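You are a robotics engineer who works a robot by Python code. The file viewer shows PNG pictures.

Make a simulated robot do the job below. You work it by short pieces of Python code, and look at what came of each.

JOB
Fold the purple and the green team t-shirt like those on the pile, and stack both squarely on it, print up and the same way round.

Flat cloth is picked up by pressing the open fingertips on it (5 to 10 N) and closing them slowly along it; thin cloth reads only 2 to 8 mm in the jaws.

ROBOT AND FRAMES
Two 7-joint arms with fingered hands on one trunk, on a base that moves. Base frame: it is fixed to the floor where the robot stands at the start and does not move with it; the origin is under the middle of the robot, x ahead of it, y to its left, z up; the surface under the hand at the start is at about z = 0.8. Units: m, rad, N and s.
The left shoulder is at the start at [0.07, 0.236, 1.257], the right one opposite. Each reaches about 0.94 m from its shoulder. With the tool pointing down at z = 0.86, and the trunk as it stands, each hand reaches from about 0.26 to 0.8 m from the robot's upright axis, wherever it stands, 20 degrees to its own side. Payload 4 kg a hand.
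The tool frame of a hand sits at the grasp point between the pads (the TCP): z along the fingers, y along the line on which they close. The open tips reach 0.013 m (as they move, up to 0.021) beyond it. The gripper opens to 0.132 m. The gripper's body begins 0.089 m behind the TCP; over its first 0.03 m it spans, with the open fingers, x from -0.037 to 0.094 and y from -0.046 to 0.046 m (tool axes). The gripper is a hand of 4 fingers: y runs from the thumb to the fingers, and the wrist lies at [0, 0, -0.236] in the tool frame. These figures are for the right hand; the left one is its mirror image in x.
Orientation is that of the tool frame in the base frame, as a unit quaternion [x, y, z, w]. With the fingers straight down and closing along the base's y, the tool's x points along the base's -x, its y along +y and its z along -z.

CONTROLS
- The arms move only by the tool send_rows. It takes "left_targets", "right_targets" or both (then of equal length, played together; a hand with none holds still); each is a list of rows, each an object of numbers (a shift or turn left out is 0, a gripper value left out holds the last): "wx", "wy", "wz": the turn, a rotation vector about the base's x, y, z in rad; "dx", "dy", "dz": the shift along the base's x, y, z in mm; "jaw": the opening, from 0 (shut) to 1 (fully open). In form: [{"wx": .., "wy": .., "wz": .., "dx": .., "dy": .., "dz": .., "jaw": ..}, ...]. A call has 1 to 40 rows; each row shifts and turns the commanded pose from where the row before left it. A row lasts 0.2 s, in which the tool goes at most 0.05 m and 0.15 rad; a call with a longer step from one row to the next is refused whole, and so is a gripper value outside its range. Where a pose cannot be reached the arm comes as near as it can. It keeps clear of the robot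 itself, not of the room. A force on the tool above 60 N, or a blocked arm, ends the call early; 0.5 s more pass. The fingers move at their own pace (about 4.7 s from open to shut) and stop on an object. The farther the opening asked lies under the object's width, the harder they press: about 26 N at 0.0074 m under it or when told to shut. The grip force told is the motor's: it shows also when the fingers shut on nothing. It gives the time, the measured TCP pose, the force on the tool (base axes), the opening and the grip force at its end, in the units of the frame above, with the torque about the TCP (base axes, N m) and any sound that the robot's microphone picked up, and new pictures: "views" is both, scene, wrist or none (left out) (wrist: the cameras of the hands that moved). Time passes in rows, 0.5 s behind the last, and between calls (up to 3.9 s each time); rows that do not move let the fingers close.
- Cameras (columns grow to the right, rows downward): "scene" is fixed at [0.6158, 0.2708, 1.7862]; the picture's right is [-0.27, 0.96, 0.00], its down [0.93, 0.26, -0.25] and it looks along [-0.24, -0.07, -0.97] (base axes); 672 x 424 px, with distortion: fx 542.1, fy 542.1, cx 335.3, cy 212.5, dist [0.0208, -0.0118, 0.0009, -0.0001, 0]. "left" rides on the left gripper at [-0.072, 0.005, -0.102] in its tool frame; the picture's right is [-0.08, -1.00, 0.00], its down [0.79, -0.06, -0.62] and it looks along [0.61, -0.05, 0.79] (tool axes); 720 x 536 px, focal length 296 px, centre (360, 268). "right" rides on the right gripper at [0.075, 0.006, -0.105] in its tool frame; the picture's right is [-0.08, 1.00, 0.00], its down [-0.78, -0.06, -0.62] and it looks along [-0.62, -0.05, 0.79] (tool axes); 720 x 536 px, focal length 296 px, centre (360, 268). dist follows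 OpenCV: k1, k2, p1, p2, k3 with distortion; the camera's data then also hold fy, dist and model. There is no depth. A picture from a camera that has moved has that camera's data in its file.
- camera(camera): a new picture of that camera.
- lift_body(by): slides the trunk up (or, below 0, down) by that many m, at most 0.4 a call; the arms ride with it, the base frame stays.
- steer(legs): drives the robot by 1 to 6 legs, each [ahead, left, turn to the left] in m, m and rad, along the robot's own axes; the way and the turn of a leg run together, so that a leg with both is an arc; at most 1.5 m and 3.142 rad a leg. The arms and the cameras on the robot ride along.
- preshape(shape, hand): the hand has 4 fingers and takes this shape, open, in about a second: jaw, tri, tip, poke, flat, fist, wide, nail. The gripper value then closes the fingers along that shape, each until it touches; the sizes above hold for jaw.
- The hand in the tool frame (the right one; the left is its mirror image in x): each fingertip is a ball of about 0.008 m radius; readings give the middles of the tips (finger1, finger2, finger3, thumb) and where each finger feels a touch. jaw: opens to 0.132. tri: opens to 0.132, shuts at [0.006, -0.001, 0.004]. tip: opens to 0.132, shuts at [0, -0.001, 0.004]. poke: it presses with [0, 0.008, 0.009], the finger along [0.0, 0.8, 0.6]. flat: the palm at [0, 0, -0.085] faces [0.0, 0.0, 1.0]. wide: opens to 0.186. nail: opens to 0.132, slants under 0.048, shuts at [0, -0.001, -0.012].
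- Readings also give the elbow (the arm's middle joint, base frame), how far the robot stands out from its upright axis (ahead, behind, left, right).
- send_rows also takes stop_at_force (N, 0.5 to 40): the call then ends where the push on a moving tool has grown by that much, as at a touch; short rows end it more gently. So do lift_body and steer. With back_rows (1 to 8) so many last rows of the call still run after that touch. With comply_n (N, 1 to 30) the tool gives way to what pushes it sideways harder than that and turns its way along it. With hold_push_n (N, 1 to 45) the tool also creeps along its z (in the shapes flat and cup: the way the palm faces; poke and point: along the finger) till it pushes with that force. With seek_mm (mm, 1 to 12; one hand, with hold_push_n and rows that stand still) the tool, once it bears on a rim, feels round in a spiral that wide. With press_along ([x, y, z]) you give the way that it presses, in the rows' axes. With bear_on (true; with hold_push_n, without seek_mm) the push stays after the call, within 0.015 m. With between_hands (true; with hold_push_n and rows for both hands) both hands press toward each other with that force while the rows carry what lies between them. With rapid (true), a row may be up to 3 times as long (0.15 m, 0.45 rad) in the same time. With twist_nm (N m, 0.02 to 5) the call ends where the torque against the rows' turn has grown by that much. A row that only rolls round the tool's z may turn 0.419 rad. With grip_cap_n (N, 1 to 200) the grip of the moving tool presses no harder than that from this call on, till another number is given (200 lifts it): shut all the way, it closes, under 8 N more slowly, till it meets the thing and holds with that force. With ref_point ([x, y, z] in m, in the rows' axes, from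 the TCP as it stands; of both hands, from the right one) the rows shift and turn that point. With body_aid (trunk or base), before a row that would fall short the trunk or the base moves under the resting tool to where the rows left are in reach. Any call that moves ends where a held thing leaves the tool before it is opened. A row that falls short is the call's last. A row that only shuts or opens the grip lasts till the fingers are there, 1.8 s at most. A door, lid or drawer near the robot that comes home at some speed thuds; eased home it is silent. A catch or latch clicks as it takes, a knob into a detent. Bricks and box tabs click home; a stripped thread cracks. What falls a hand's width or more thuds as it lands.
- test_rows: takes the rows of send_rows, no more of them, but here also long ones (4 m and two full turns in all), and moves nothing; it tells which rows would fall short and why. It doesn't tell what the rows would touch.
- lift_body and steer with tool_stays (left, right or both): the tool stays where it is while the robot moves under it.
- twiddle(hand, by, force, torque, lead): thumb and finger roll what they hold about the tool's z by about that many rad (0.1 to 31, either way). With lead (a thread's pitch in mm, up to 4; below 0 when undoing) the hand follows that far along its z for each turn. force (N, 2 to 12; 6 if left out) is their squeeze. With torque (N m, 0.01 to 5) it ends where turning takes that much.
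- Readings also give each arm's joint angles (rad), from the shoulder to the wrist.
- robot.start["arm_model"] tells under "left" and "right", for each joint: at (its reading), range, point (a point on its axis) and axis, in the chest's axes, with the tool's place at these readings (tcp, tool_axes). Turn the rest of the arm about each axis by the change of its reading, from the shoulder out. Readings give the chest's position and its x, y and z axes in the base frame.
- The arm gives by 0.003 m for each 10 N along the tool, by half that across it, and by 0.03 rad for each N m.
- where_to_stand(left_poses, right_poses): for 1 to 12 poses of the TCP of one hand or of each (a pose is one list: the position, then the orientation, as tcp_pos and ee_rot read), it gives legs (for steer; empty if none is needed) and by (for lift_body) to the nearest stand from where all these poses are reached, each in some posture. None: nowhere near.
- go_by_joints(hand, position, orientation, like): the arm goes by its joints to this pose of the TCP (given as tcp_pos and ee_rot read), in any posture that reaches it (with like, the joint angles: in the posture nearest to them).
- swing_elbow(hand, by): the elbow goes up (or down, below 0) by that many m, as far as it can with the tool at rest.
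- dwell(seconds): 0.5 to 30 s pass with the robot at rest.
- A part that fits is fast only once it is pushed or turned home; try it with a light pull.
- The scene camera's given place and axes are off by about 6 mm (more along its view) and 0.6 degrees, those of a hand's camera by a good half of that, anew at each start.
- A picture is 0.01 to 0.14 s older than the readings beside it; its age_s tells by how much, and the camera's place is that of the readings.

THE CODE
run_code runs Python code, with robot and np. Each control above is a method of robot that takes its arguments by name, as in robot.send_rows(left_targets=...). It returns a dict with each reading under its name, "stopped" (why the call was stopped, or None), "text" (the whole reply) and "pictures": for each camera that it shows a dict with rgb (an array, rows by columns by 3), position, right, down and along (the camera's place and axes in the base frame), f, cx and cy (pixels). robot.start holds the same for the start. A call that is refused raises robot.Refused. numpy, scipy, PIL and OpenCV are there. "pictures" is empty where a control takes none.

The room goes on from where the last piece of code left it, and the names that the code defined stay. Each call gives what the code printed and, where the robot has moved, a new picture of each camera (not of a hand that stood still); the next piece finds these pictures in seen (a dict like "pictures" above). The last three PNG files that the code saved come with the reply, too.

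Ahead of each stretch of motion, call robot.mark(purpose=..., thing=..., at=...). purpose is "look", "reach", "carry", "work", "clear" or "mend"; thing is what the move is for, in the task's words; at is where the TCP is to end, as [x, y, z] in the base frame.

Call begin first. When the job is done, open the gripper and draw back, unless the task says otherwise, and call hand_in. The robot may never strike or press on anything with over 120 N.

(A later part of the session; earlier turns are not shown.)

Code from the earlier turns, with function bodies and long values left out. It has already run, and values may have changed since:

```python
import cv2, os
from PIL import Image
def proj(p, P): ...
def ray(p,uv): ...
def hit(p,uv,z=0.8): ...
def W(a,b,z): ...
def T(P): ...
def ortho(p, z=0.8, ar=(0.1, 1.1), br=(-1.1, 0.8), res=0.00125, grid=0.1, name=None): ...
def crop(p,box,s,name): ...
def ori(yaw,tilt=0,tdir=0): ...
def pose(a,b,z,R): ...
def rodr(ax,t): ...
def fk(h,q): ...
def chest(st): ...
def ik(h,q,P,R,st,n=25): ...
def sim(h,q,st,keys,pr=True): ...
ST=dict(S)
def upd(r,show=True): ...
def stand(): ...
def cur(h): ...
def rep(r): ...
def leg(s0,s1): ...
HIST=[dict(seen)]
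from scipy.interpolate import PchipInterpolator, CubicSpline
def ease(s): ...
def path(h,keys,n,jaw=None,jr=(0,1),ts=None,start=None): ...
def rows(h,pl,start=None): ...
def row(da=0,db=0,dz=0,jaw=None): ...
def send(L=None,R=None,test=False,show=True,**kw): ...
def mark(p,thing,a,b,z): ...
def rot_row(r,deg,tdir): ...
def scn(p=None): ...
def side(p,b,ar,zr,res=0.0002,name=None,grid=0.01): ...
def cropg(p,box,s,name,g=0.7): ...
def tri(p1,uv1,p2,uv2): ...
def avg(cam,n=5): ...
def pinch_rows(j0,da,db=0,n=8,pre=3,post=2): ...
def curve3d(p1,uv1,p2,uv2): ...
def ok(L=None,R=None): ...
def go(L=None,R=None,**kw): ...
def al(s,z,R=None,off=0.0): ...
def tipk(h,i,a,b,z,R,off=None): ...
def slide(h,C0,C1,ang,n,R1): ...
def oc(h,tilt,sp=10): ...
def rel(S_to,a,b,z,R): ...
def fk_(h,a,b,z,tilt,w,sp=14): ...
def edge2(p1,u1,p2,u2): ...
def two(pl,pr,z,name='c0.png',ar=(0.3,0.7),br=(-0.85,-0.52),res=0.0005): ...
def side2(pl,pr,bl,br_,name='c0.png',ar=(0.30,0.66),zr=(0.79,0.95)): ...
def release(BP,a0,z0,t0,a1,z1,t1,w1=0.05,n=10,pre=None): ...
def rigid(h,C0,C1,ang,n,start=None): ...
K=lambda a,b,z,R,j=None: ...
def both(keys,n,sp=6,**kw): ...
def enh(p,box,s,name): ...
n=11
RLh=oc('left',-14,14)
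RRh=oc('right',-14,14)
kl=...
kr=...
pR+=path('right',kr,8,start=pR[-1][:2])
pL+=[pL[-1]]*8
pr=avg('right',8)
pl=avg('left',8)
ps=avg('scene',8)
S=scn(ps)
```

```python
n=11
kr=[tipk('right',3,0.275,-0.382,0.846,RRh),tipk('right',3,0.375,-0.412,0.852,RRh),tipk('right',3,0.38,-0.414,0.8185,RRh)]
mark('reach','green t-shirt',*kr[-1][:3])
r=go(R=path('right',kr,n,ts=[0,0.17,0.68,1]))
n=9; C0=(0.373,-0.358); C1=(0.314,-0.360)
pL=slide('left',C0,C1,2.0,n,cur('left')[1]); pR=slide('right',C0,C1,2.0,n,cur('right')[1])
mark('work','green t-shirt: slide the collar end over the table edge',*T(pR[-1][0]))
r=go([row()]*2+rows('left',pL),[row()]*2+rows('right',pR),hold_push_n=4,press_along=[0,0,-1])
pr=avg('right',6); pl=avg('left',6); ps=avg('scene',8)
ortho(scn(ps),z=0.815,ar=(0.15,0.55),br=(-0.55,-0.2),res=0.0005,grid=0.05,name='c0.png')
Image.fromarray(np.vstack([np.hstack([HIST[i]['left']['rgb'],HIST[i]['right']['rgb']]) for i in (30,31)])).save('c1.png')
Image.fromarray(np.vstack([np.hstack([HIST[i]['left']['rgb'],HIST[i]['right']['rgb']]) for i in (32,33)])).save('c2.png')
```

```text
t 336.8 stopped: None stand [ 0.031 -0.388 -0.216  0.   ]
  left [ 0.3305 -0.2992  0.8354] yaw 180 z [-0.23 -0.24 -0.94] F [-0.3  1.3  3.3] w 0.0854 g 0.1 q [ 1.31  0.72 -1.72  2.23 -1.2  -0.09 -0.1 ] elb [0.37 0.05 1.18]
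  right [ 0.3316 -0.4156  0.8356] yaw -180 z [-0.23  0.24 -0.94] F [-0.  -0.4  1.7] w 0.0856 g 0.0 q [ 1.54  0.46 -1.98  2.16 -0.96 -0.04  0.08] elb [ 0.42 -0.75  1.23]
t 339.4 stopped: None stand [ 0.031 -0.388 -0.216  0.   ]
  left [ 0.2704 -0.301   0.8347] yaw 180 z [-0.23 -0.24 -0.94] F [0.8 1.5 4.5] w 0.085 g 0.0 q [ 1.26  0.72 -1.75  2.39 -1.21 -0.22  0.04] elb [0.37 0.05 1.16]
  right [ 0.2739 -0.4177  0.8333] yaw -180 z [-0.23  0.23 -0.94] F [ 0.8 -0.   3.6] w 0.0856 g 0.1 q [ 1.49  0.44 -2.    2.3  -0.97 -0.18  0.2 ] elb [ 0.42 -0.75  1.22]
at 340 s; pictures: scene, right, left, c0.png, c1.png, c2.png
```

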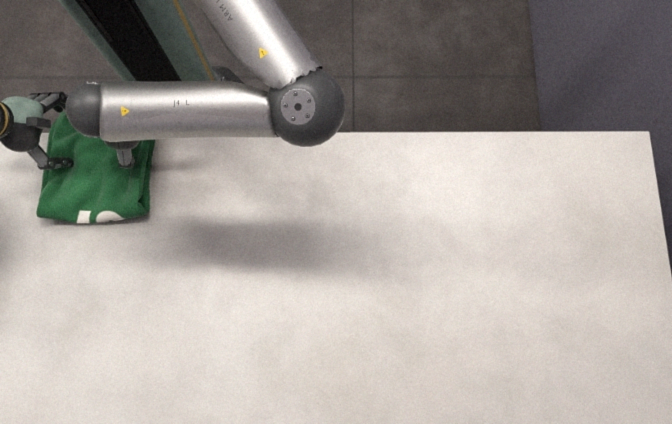

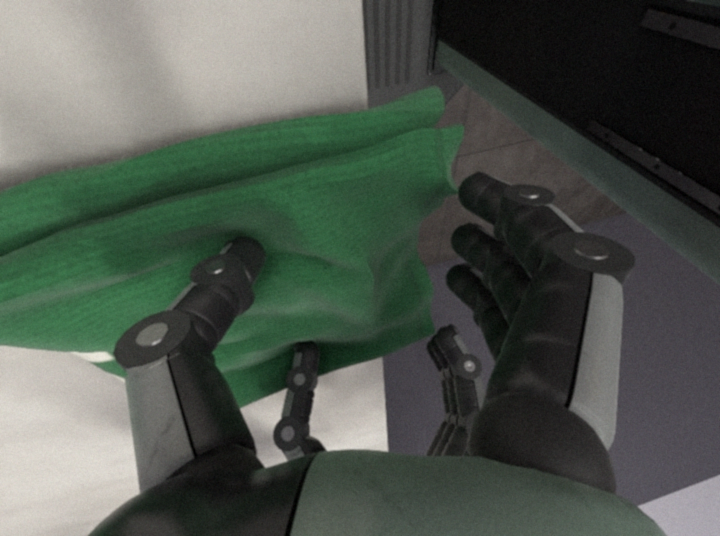

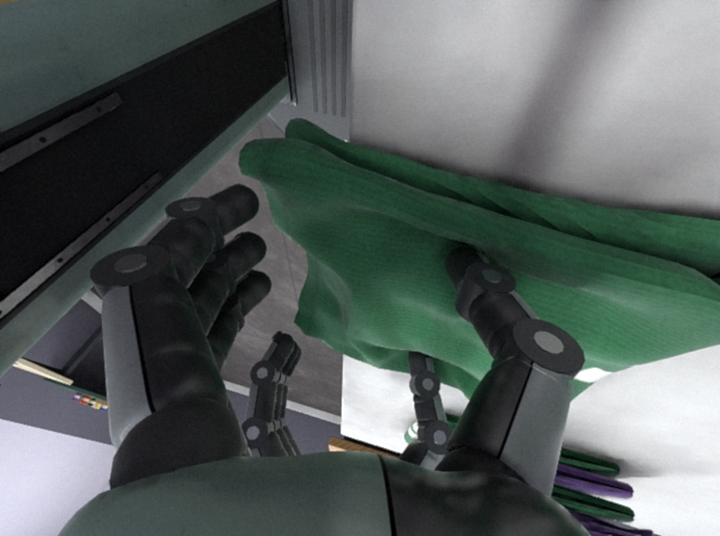

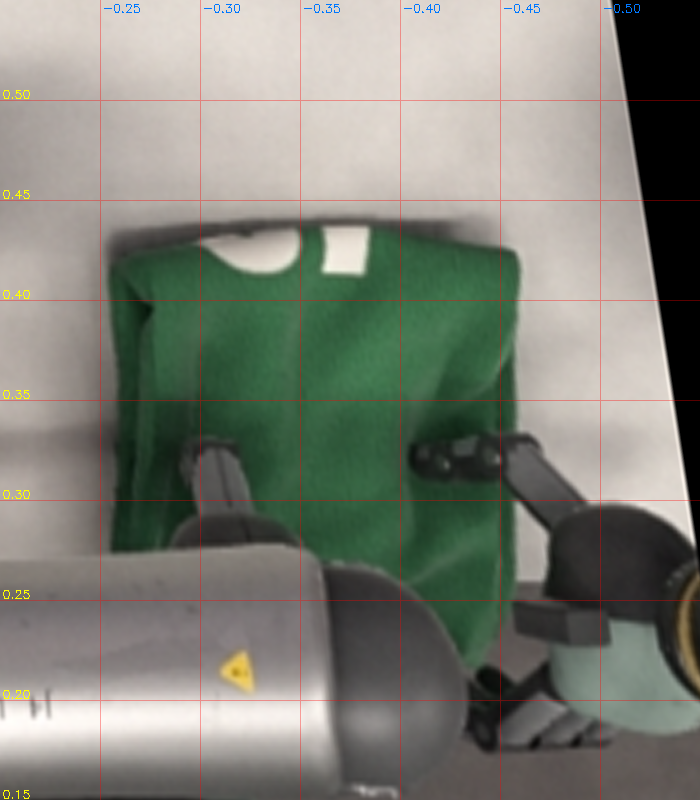

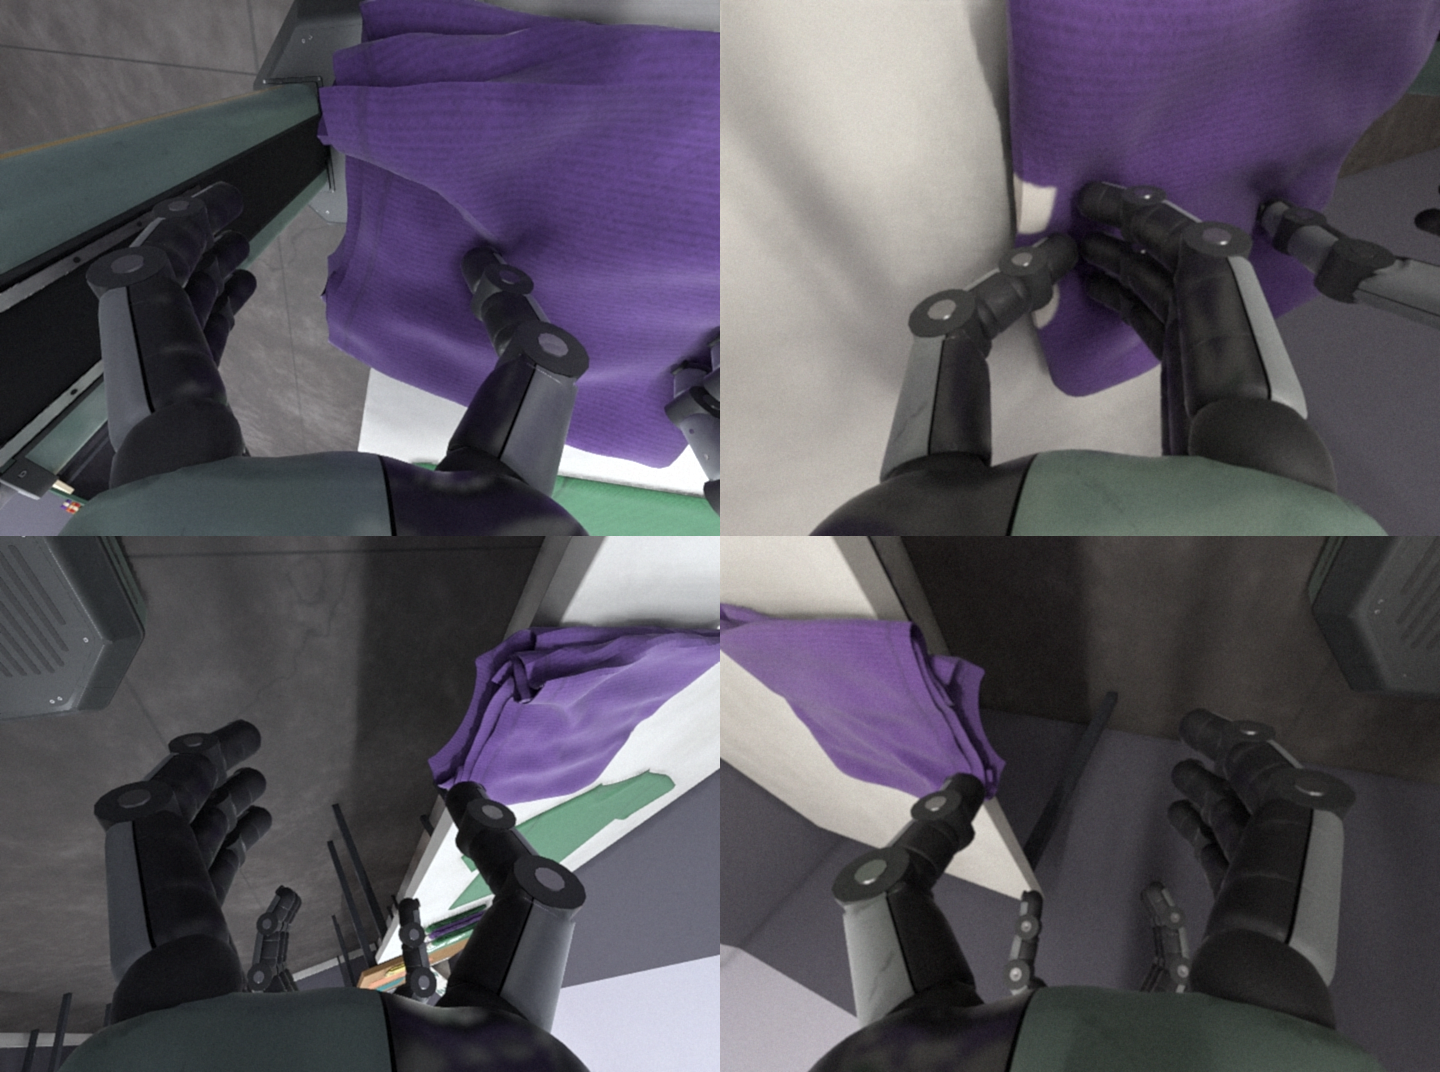

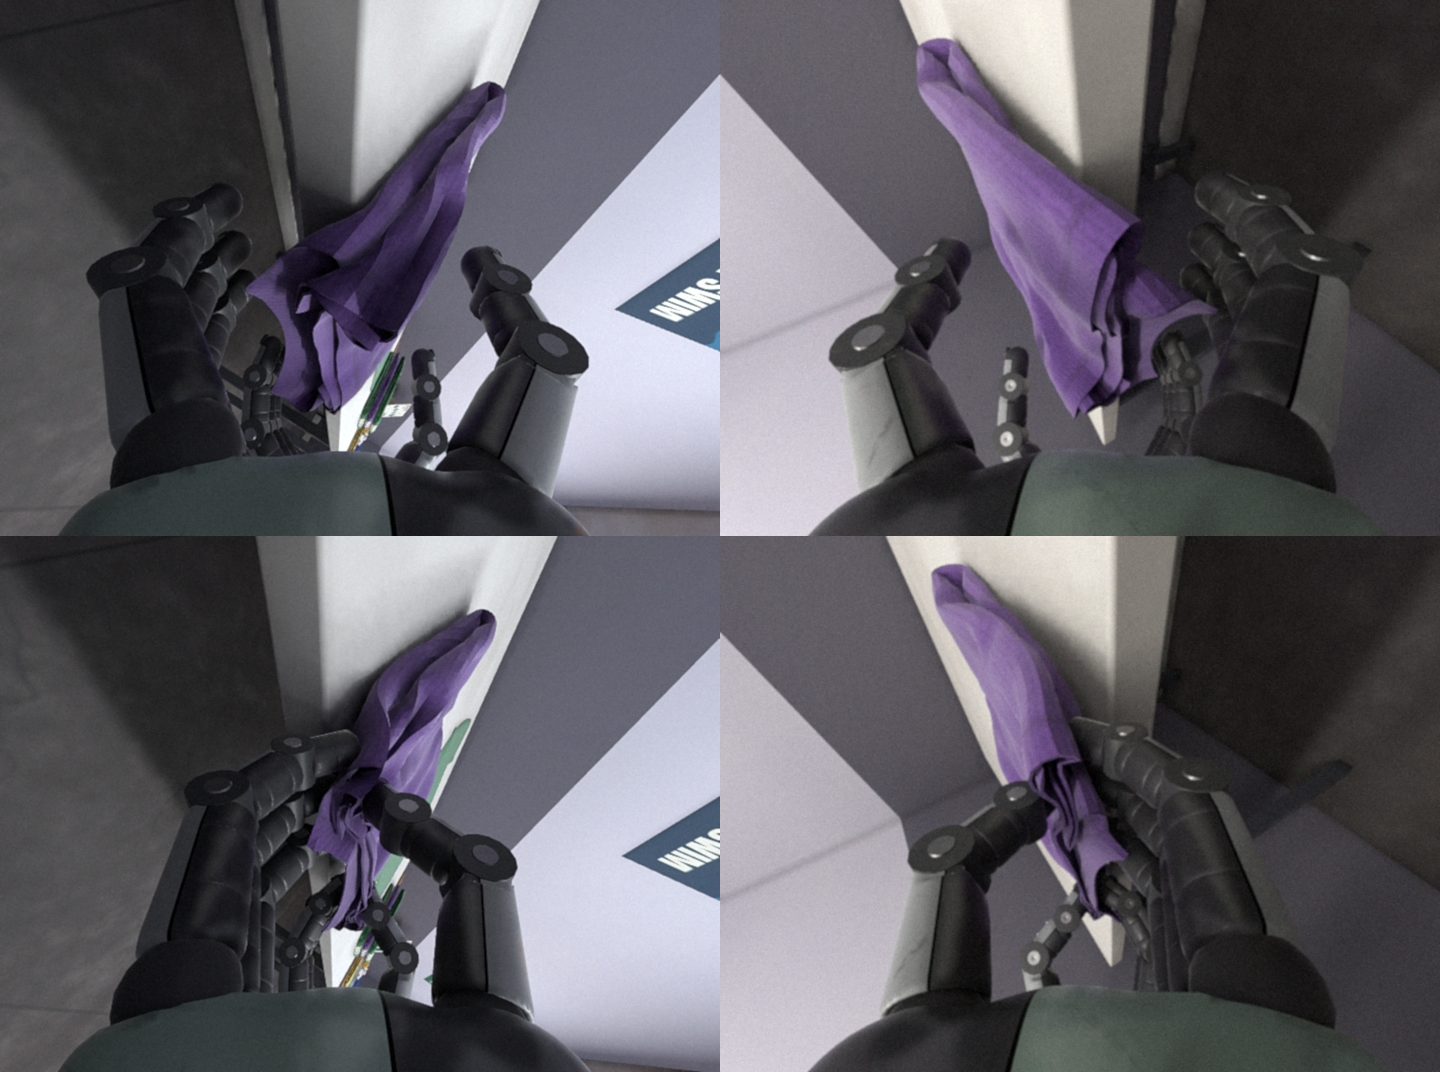

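```python
bc=-0.361; n=9
pp={h:path(h,[(T(cur(h)[0])[0]+0.004,T(cur(h)[0])[1],0.862,oc(h,-11,14)),(0.318,bc+sg*0.062,0.905,oc(h,12,14))],n,jaw=0.76,jr=(0.3,1)) for h,sg in (('left',1),('right',-1))}
mark('clear','green t-shirt',0.318,bc+0.062,0.905)
r=go(pp['left'],pp['right'])
mark('reach','green t-shirt: shoulders',0.24,bc+0.06,0.82)
r=upd(robot.steer(legs=[leg(stand(),(-0.215,bc,0))],tool_stays='both'))
if not r['stopped']: r=upd(robot.steer(legs=[leg(stand(),(-0.42,bc,0))]))
pr=avg('right',6); pl=avg('left',6); ps=avg('scene',8)
ortho(scn(ps),z=0.815,ar=(0.15,0.55),br=(-0.55,-0.2),res=0.0005,grid=0.05,name='c0.png')
two(pl,pr,0.81,name='c1.png',ar=(0.15,0.47),br=(-0.5,-0.22),res=0.00045)
```

```text
TEST left hand would fall short: row 4, 5, 6, 7, 8 (row 4: joint 4, 5 at its end (1 is at the shoulder); short by 0.006 m and 0.035 rad; the last pose is in reach with the trunk moved by 0.1 m; with body_aid the robot looks for a place from which the rows are in reach)
right hand would fall short: row 7, 8 (row 7: joint 4, 5 at its end (1 is at the shoulder); short by 0.009 m and 0.07 rad; the last pose is in reach with the trunk moved by 0.05 m; with body_aid the robot looks for a place from which t
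Traceback (most recent call last):
  File "code131", line 5, in <module>
    r=go(pp['left'],pp['right'])
  File "code40", line 11, in go
    if not ok(L,R): raise RuntimeError('out of reach')
                    ^^^^^^^^^^^^^^^^^^^^^^^^^^^^^^^^^^
RuntimeError: out of reach
at 340 s; pictures: scene
```

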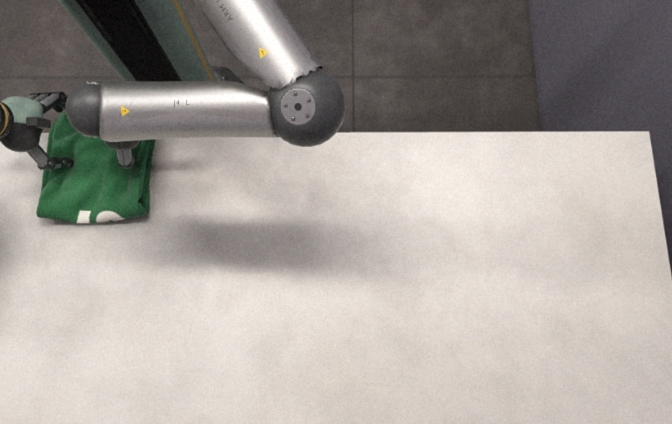

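```python
n=7
pp={h:path(h,[(T(cur(h)[0])[0]+0.004,T(cur(h)[0])[1],0.860,oc(h,-13,14)),(0.318,bc+sg*0.062,0.895,oc(h,-2,14))],n,jaw=0.76,jr=(0.3,1)) for h,sg in (('left',1),('right',-1))}
mark('clear','green t-shirt',0.318,bc+0.062,0.895)
r=go(pp['left'],pp['right'])
mark('reach','green t-shirt: shoulders',0.24,bc+0.06,0.82)
r=upd(robot.steer(legs=[leg(stand(),(-0.19,bc,0))],tool_stays='both'))
if not r['stopped']: r=upd(robot.steer(legs=[leg(stand(),(-0.42,bc,0))]))
pr=avg('right',6); pl=avg('left',6); ps=avg('scene',8)
ortho(scn(ps),z=0.815,ar=(0.15,0.55),br=(-0.55,-0.2),res=0.0005,grid=0.05,name='c0.png')
two(pl,pr,0.81,name='c1.png',ar=(0.15,0.47),br=(-0.5,-0.22),res=0.00045)
```

```text
t 341.6 stopped: None stand [ 0.031 -0.388 -0.216  0.001]
  left [ 0.3172 -0.2995  0.8939] yaw -180 z [-0.04 -0.25 -0.97] F [-0.3  0.9  0.2] w 0.0966 g 0.1 q [ 1.47  0.73 -1.73  2.51 -1.24 -0.23  0.16] elb [0.38 0.05 1.23]
  right [ 0.3184 -0.4227  0.8947] yaw -180 z [-0.04  0.24 -0.97] F [-0.1 -0.5  0.1] w 0.0998 g 0.0 q [ 1.66  0.46 -1.9   2.43 -1.07 -0.22  0.32] elb [ 0.42 -0.75  1.27]
t 346.8 stopped: None stand [-0.196 -0.36   0.071 -0.001]
  left [ 0.317  -0.2995  0.8938] yaw -180 z [-0.04 -0.25 -0.97] F [-0.6  1.2  0. ] w 0.0966 g 0.0 q [ 1.54  0.54 -1.7   1.74 -1.22  0.08 -0.36] elb [0.19 0.02 1.24]
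  right [ 0.3185 -0.4235  0.8937] yaw 180 z [-0.04  0.24 -0.97] F [ 0.2 -0.6  0.2] w 0.0998 g 0.0 q [ 1.7   0.5  -1.93  1.76 -1.04  0.17 -0.29] elb [ 0.2  -0.74  1.28]
t 349.1 stopped: None stand [-0.417 -0.361  0.071 -0.   ]
  left [ 0.0925 -0.2996  0.8939] yaw -180 z [-0.04 -0.25 -0.97] F [-0.1  1.   0.2] w 0.0968 g 0.0 q [ 1.54  0.54 -1.7   1.74 -1.22  0.08 -0.36] elb [-0.03  0.02  1.24]
  right [ 0.0936 -0.4239  0.8937] yaw 180 z [-0.04  0.24 -0.97] F [-0.3 -0.4  0. ] w 0.0998 g 0.0 q [ 1.7   0.5  -1.93  1.76 -1.04  0.17 -0.29] elb [-0.03 -0.74  1.29]
at 349 s; pictures: scene, right, left, c0.png, c1.png
```

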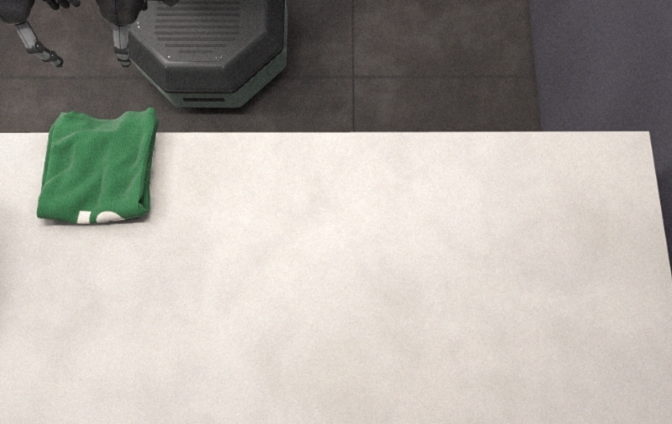

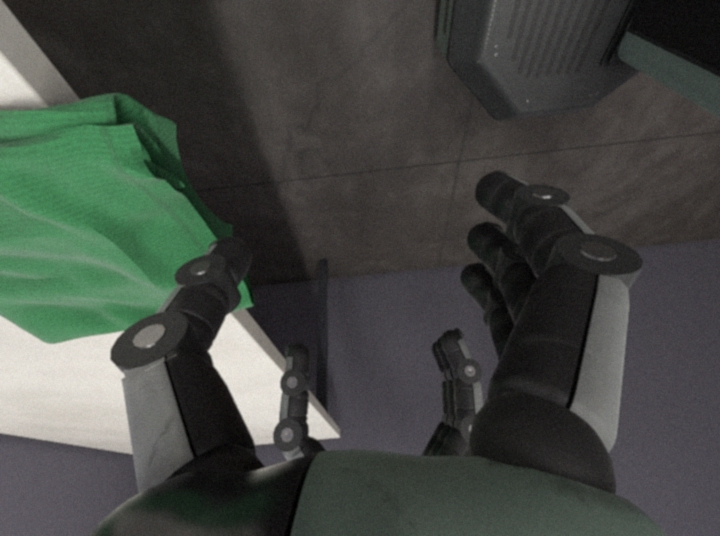

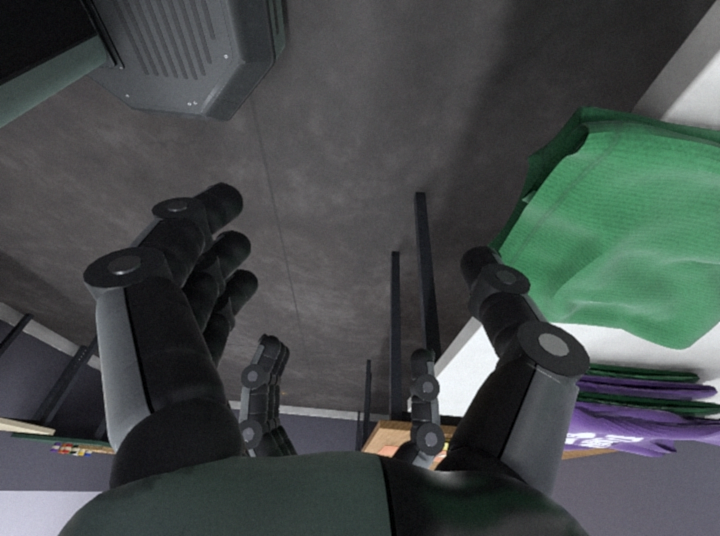

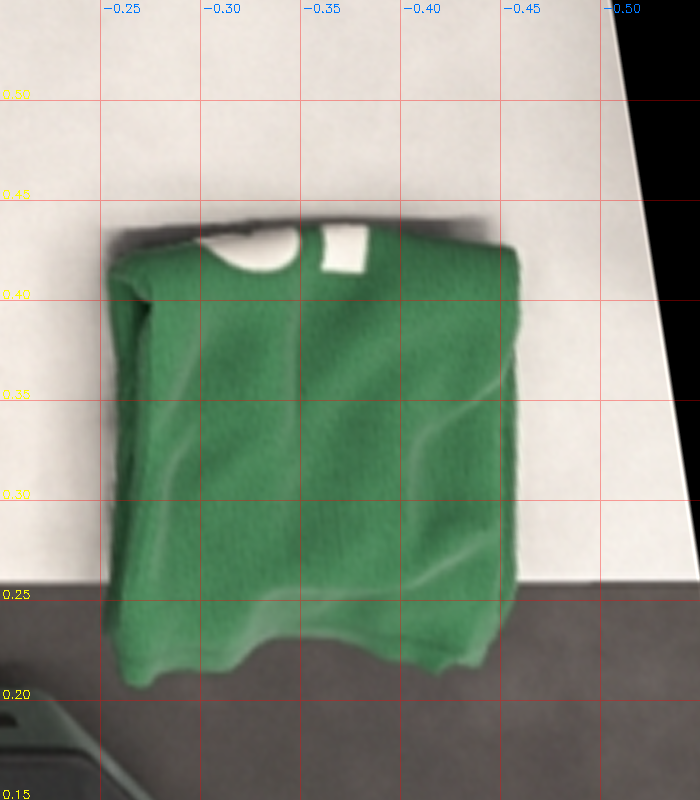

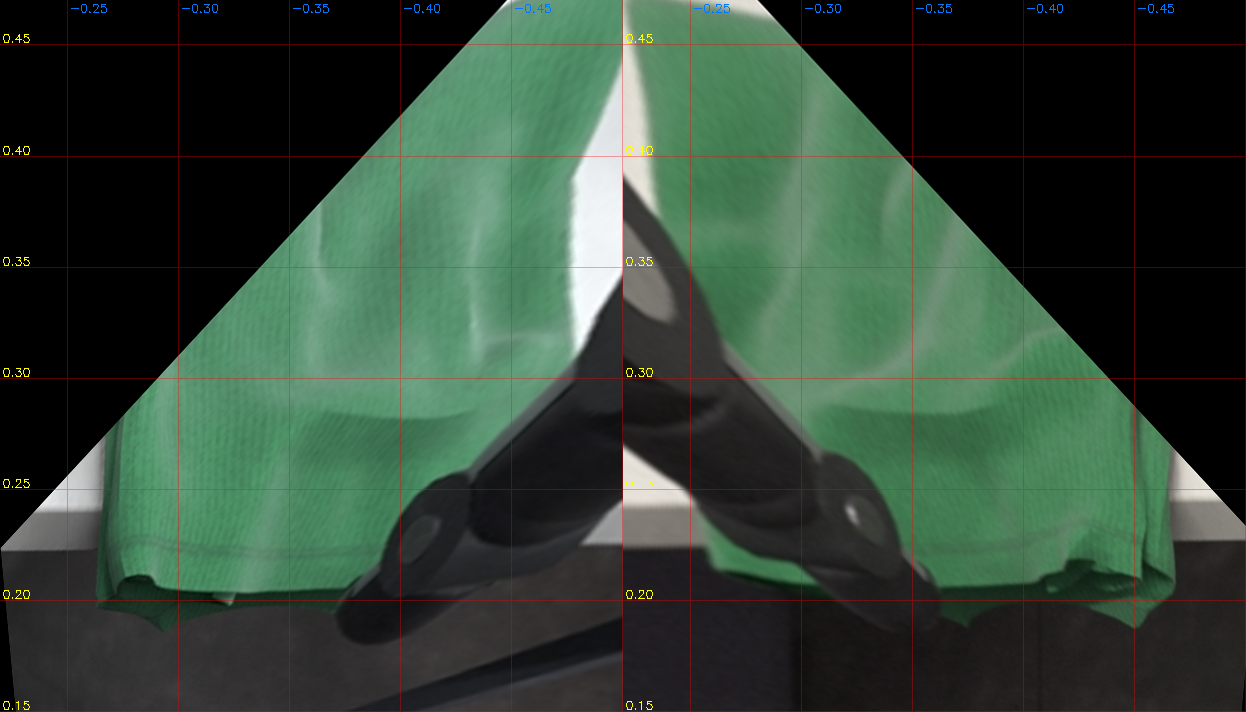

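```python
print(tri(pl,(527,157),pr,(232,226)))
bc=-0.366; BG={'left':bc+0.063,'right':bc-0.063}; n=17
pp={h:path(h,[fk_(h,0.085,BG[h],0.815,30,0.1),fk_(h,0.135,BG[h],0.762,52,0.1),fk_(h,0.19,BG[h],0.742,62,0.1)],n) for h in BG}
r=go(pp['left'],pp['right'])
pr=avg('right',8); pl=avg('left',8)
Image.fromarray(np.hstack([(255*(p['rgb'][40:470,160:560]/255.)**0.55).astype(np.uint8) for p in (pl,pr)])).resize((1600,860),Image.BICUBIC).save('c1.png')
for h in ['left','right']:
    P,R=cur(h); print(h,[T(P+R.apply(t)).round(4) for t in ST[h+'_fingertips']])
```

```text
(array([ 0.2197, -0.3248,  0.7545]), 0.003)
t 353.1 stopped: None stand [-0.417 -0.361  0.071 -0.002]
  left [ 0.2125 -0.3017  0.7962] yaw 180 z [ 0.86 -0.24 -0.45] F [-0.3  1.1  0.4] w 0.0968 g 0.1 q [ 1.18  0.52 -2.19  1.68  0.55 -0.89 -1.54] elb [-0.07  0.03  1.12]
  right [ 0.2129 -0.4301  0.7952] yaw -180 z [ 0.85  0.24 -0.46] F [-0.4 -0.3 -2. ] w 0.0998 g 0.1 q [ 1.25  0.51 -2.28  1.69  0.55 -0.91 -1.45] elb [-0.05 -0.75  1.13]
left [array([ 0.1945, -0.2803,  0.7404]), array([ 0.1895, -0.3024,  0.7425]), array([ 0.1849, -0.3256,  0.7458]), array([ 0.2435, -0.3027,  0.8469])]
right [array([ 0.1943, -0.4516,  0.7389]), array([ 0.1899, -0.4288,  0.7419]), array([ 0.1852, -0.4063,  0.7437]), array([ 0.2455, -0.4293,  0.8462])]
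at 353 s; pictures: scene, right, left, c1.png
```

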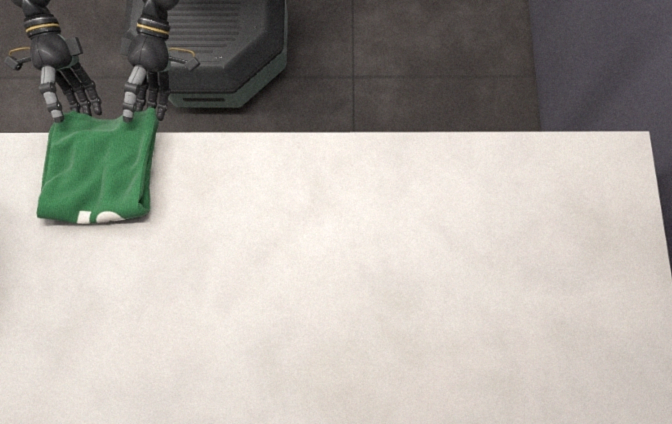

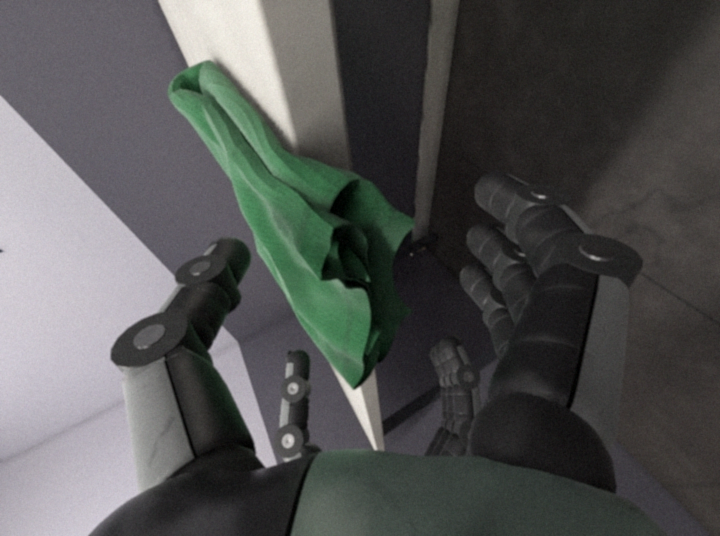

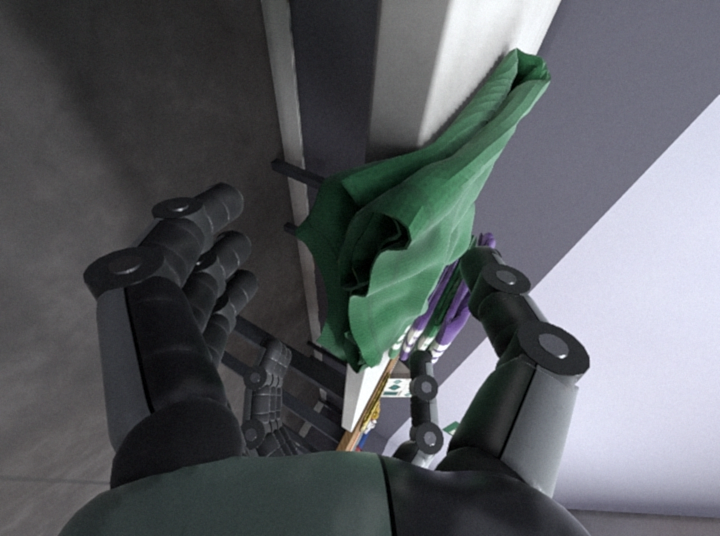

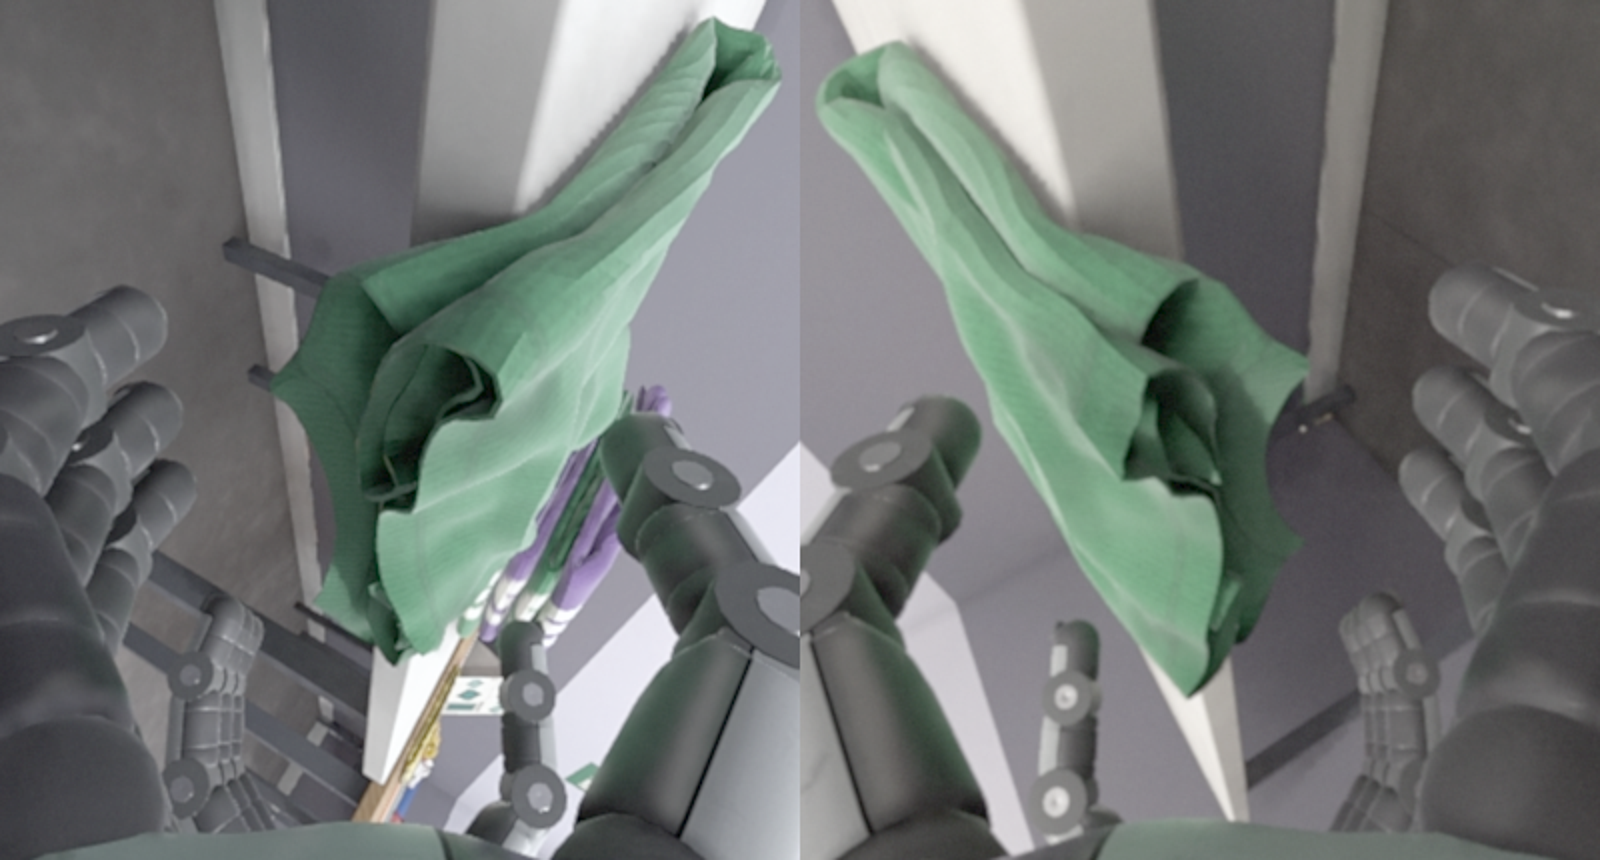

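```python
f=lambda x,y,o=0:(160+(x-o)/2,40+y/2)
print('left tip',tri(pl,f(272,384),pr,f(1301,546,800)))
print('right tip',tri(pl,f(315,603),pr,f(1308,365,800)))
print('left shoulder',tri(pl,f(332,278),pr,f(1243,642,800)))
print('right shoulder',tri(pl,f(390,663),pr,f(1198,280,800)))
print('left hem',tri(pl,f(495,385),pr,f(1190,697,800)))
print('edge top',edge2(pl,f(530,130),pr,f(1055,150,800)),'bottom',edge2(pl,f(421,130),pr,f(1168,150,800)))
for h,p in (('left',pl),('right',pr)):
    im=np.ascontiguousarray((255*(p['rgb']/255.)**0.55).astype(np.uint8))
    for (a,z) in [(0.21,0.738),(0.236,0.742),(0.238,0.76),(0.239,0.78),(0.239,0.80),(0.239,0.815)]:
        u=proj(p,W(a,BG[h],z)); cv2.circle(im,(int(u[0]),int(u[1])),2,(255,0,0),-1)
    globals()['im_'+h]=im[40:470,160:560]
Image.fromarray(np.hstack([im_left,im_right])).resize((1600,860),Image.BICUBIC).save('c1.png')
```

```text
left tip (array([ 0.2241, -0.321 ,  0.7526]), 0.0015)
right tip (array([ 0.2159, -0.4307,  0.7655]), 0.0005)
left shoulder (array([ 0.2174, -0.2724,  0.7806]), 0.0078)
right shoulder (array([ 0.2191, -0.4637,  0.7953]), 0.0097)
left hem (array([ 0.2099, -0.2753,  0.8141]), 0.0022)
edge top [0.0984 0.8397] bottom [0.1064 0.8437]
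at 353 s; pictures: c1.png
```

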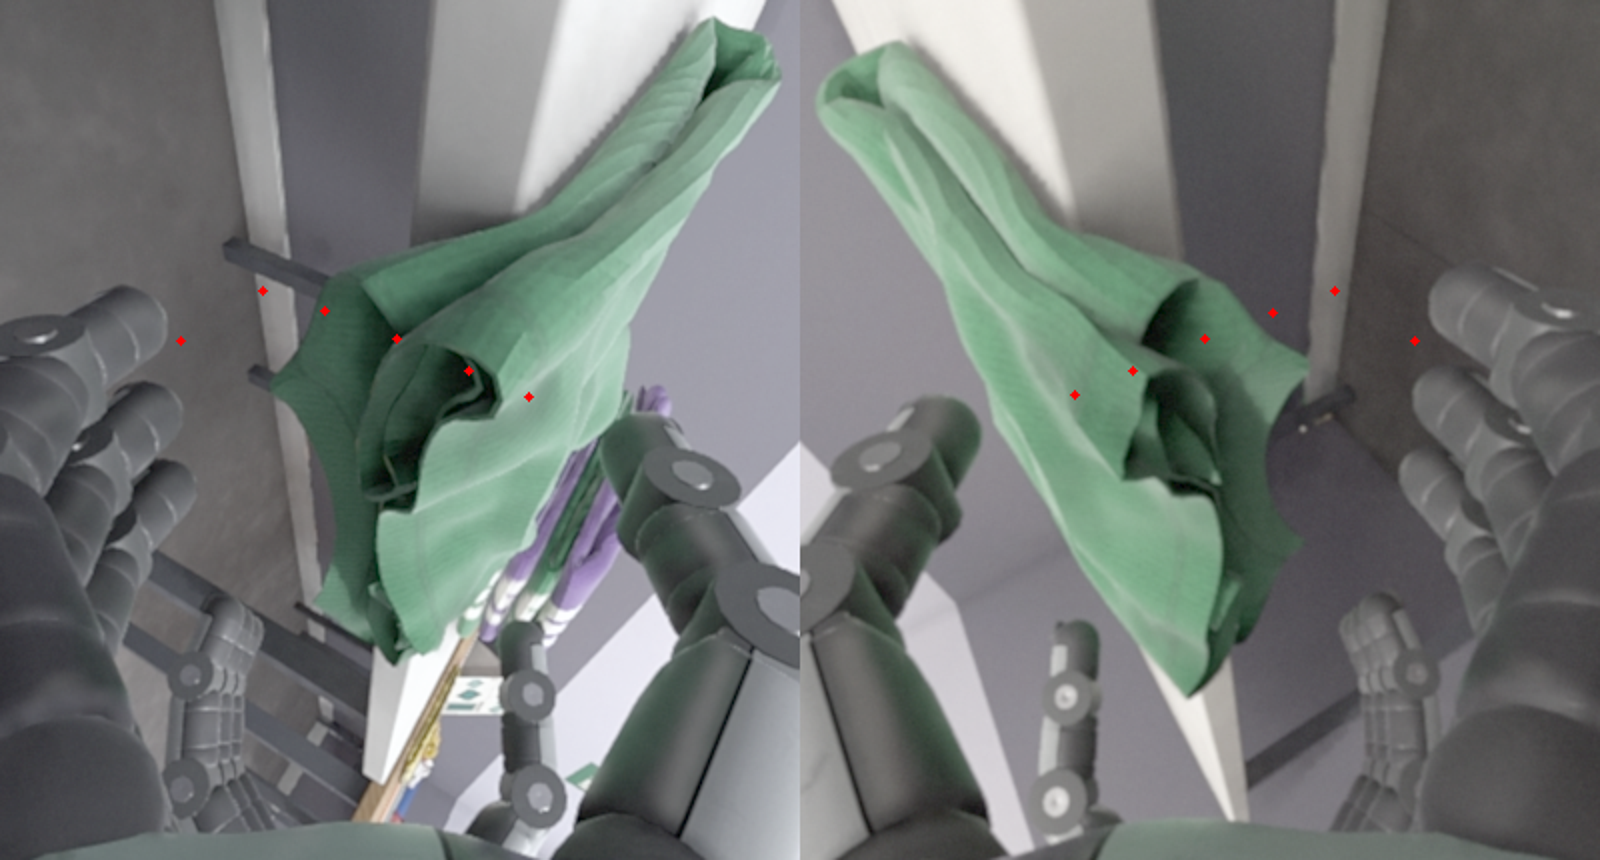

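```python
print(T(hit(pl,f(530,130),0.801)).round(4),T(hit(pr,f(1055,150,800),0.801)).round(4))
pp={}; N=20
ss=[0,0.18,0.38,0.56,0.8,1]; fa=PchipInterpolator(ss,[0.244,0.241,0.234,0.233,0.237,0.239]); fz=PchipInterpolator(ss,[0.737,0.750,0.764,0.778,0.799,0.815])
for h in BG:
    pp[h]=path(h,[fk_(h,0.212,BG[h],0.736,63,0.108),fk_(h,0.244,BG[h],0.737,64,0.110)],6,jaw=0.84)
    for i in range(1,N+1):
        s=i/N; w=0.110+(0.008-0.110)*s; k=fk_(h,float(fa(s)),BG[h],float(fz(s)),64-4*s,w)
        pp[h].append((W(*k[:3]),k[3],max(0,w-0.003)/0.132 if i<N else 0))
    pp[h]+=[(pp[h][-1][0],pp[h][-1][1],0)]*3
mark('reach','green t-shirt: shoulders',*T(pp['left'][-1][0]))
r=go(pp['left'],pp['right'],grip_cap_n=15)
pr=avg('right',6); pl=avg('left',6); ps=avg('scene',6)
ortho(scn(ps),z=0.815,ar=(0.15,0.55),br=(-0.55,-0.2),res=0.0005,grid=0.05,name='c0.png')
Image.fromarray(np.hstack([(255*(p['rgb'][40:470,160:560]/255.)**0.55).astype(np.uint8) for p in (pl,pr)])).resize((1600,860),Image.BICUBIC).save('c1.png')
```

```text
[ 0.2379 -0.2476  0.801 ] [ 0.254 -0.476  0.801]
t 360.0 stopped: None stand [-0.417 -0.361  0.071 -0.001]
  left [ 0.2409 -0.3018  0.8273] yaw -180 z [ 0.84 -0.24 -0.49] F [-0.4  0.7  0.1] w 0.0086 g 14.9 q [ 1.22  0.58 -2.05  1.71  0.29 -0.87 -1.43] elb [-0.06  0.04  1.14]
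  right [ 0.2399 -0.4304  0.8286] yaw 179 z [ 0.84  0.24 -0.48] F [ 0.   0.  -1.9] w 0.0072 g 15.4 q [ 1.24  0.58 -2.09  1.72  0.32 -0.86 -1.41] elb [-0.06 -0.77  1.14]
at 360 s; pictures: scene, right, left, c0.png, c1.png
```

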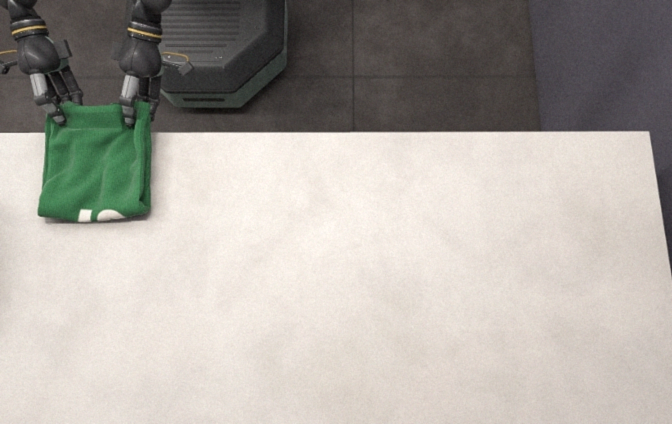

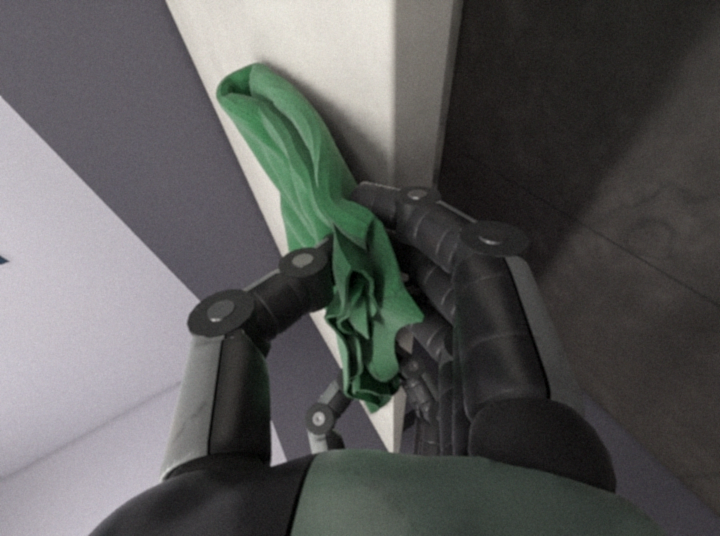

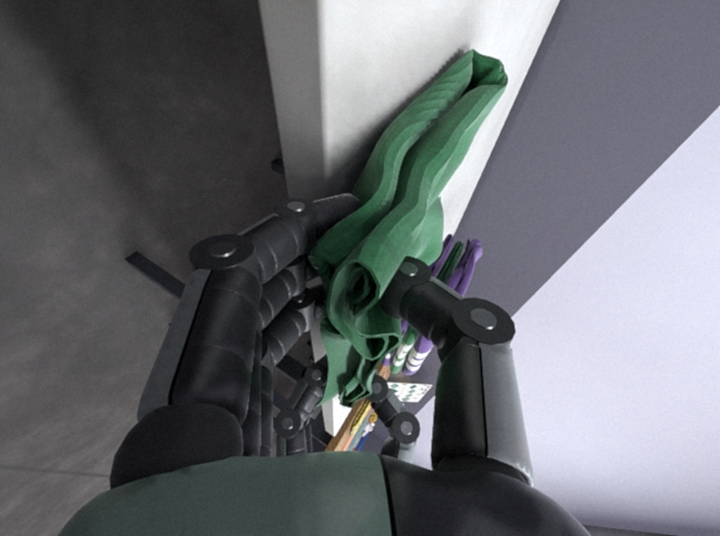

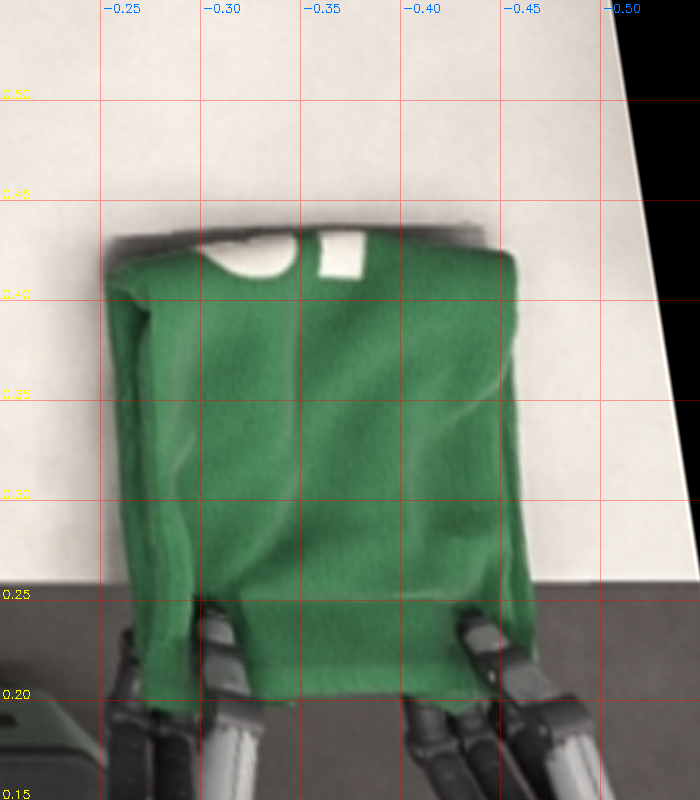

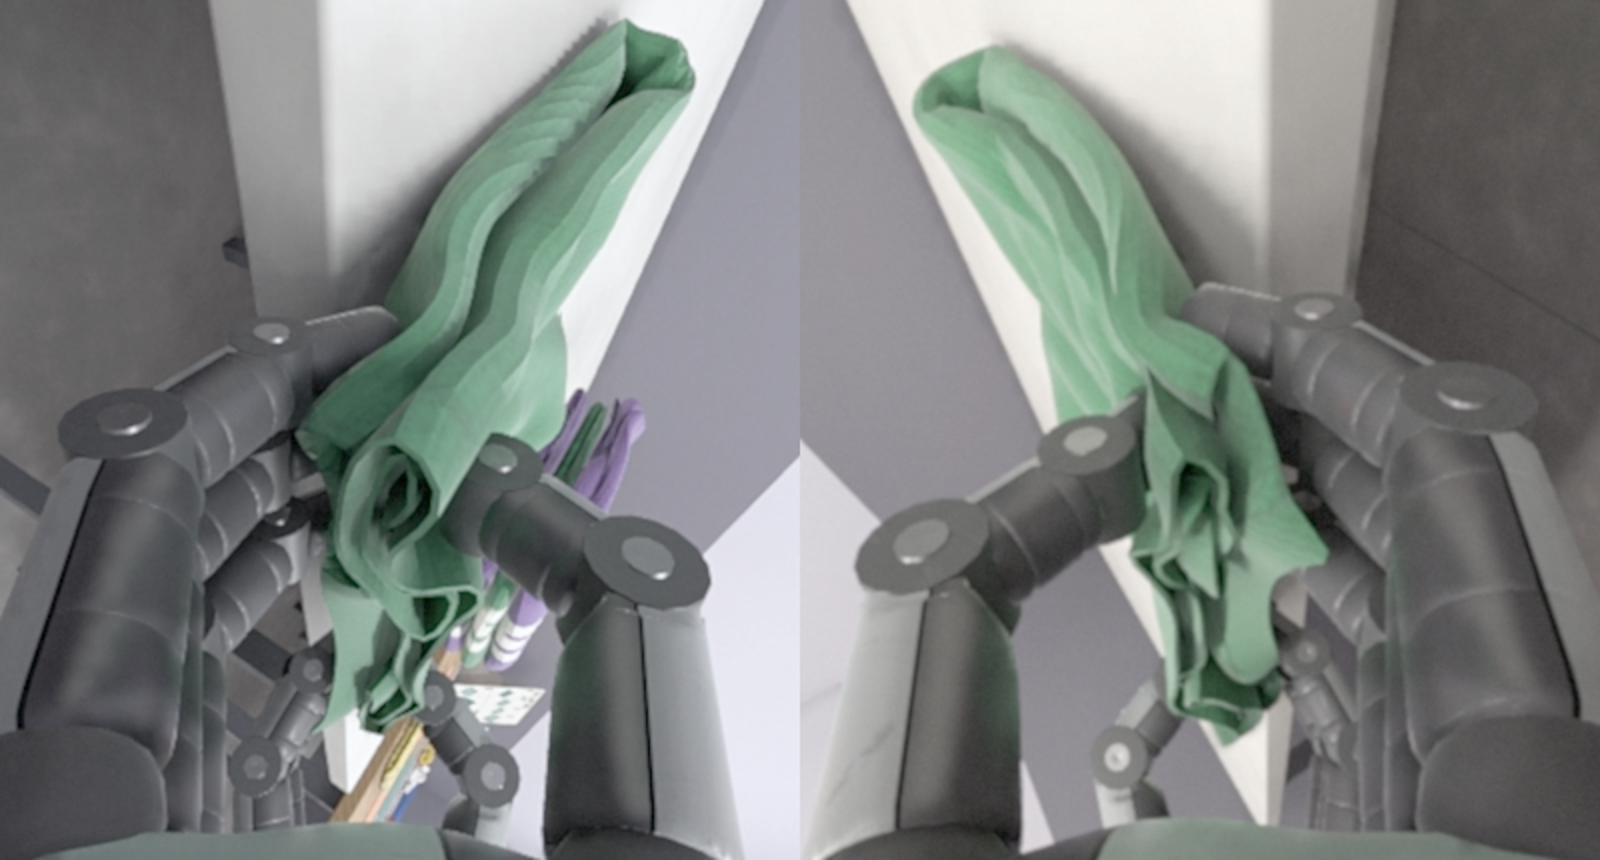

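```python
BG={'left':-0.302,'right':-0.430}
keys=[(0.272,0.89,42),(0.298,0.99,20),(0.305,1.115,8)]
pp={h:path(h,[(a,BG[h],z,oc(h,t,14)) for a,z,t in keys],20) for h in BG}
mark('carry','green t-shirt',0.558,-0.61,0.93)
r=go(pp['left'],pp['right'])
pr=avg('right',6); pl=avg('left',6)
Image.fromarray(np.hstack([(255*(p['rgb'][40:470,160:560]/255.)**0.55).astype(np.uint8) for p in (pl,pr)])).resize((1600,860),Image.BICUBIC).save('c1.png')
Image.fromarray(np.vstack([np.hstack([HIST[i]['left']['rgb'],HIST[i]['right']['rgb']]) for i in (35,36)])).save('c0.png')
Image.fromarray(np.vstack([np.hstack([HIST[i]['left']['rgb'],HIST[i]['right']['rgb']]) for i in (37,38)])).save('c2.png')
```

```text
t 365.6 stopped: None stand [-0.417 -0.361  0.071 -0.001]
  left [ 0.3052 -0.3018  1.1151] yaw -180 z [ 0.14 -0.24 -0.96] F [-0.3  0.4  0. ] w 0.006 g 15.1 q [ 1.95  0.06 -1.94  0.7  -1.36  0.61 -0.89] elb [-0.02 -0.13  1.37]
  right [ 0.3051 -0.4294  1.115 ] yaw -180 z [ 0.14  0.24 -0.96] F [ 0.2  0.3 -0.5] w 0.004 g 14.6 q [ 2.    0.1  -2.06  0.81 -1.24  0.7  -0.79] elb [-0.02 -0.61  1.39]
at 366 s; pictures: scene, right, left, c1.png, c0.png, c2.png
```

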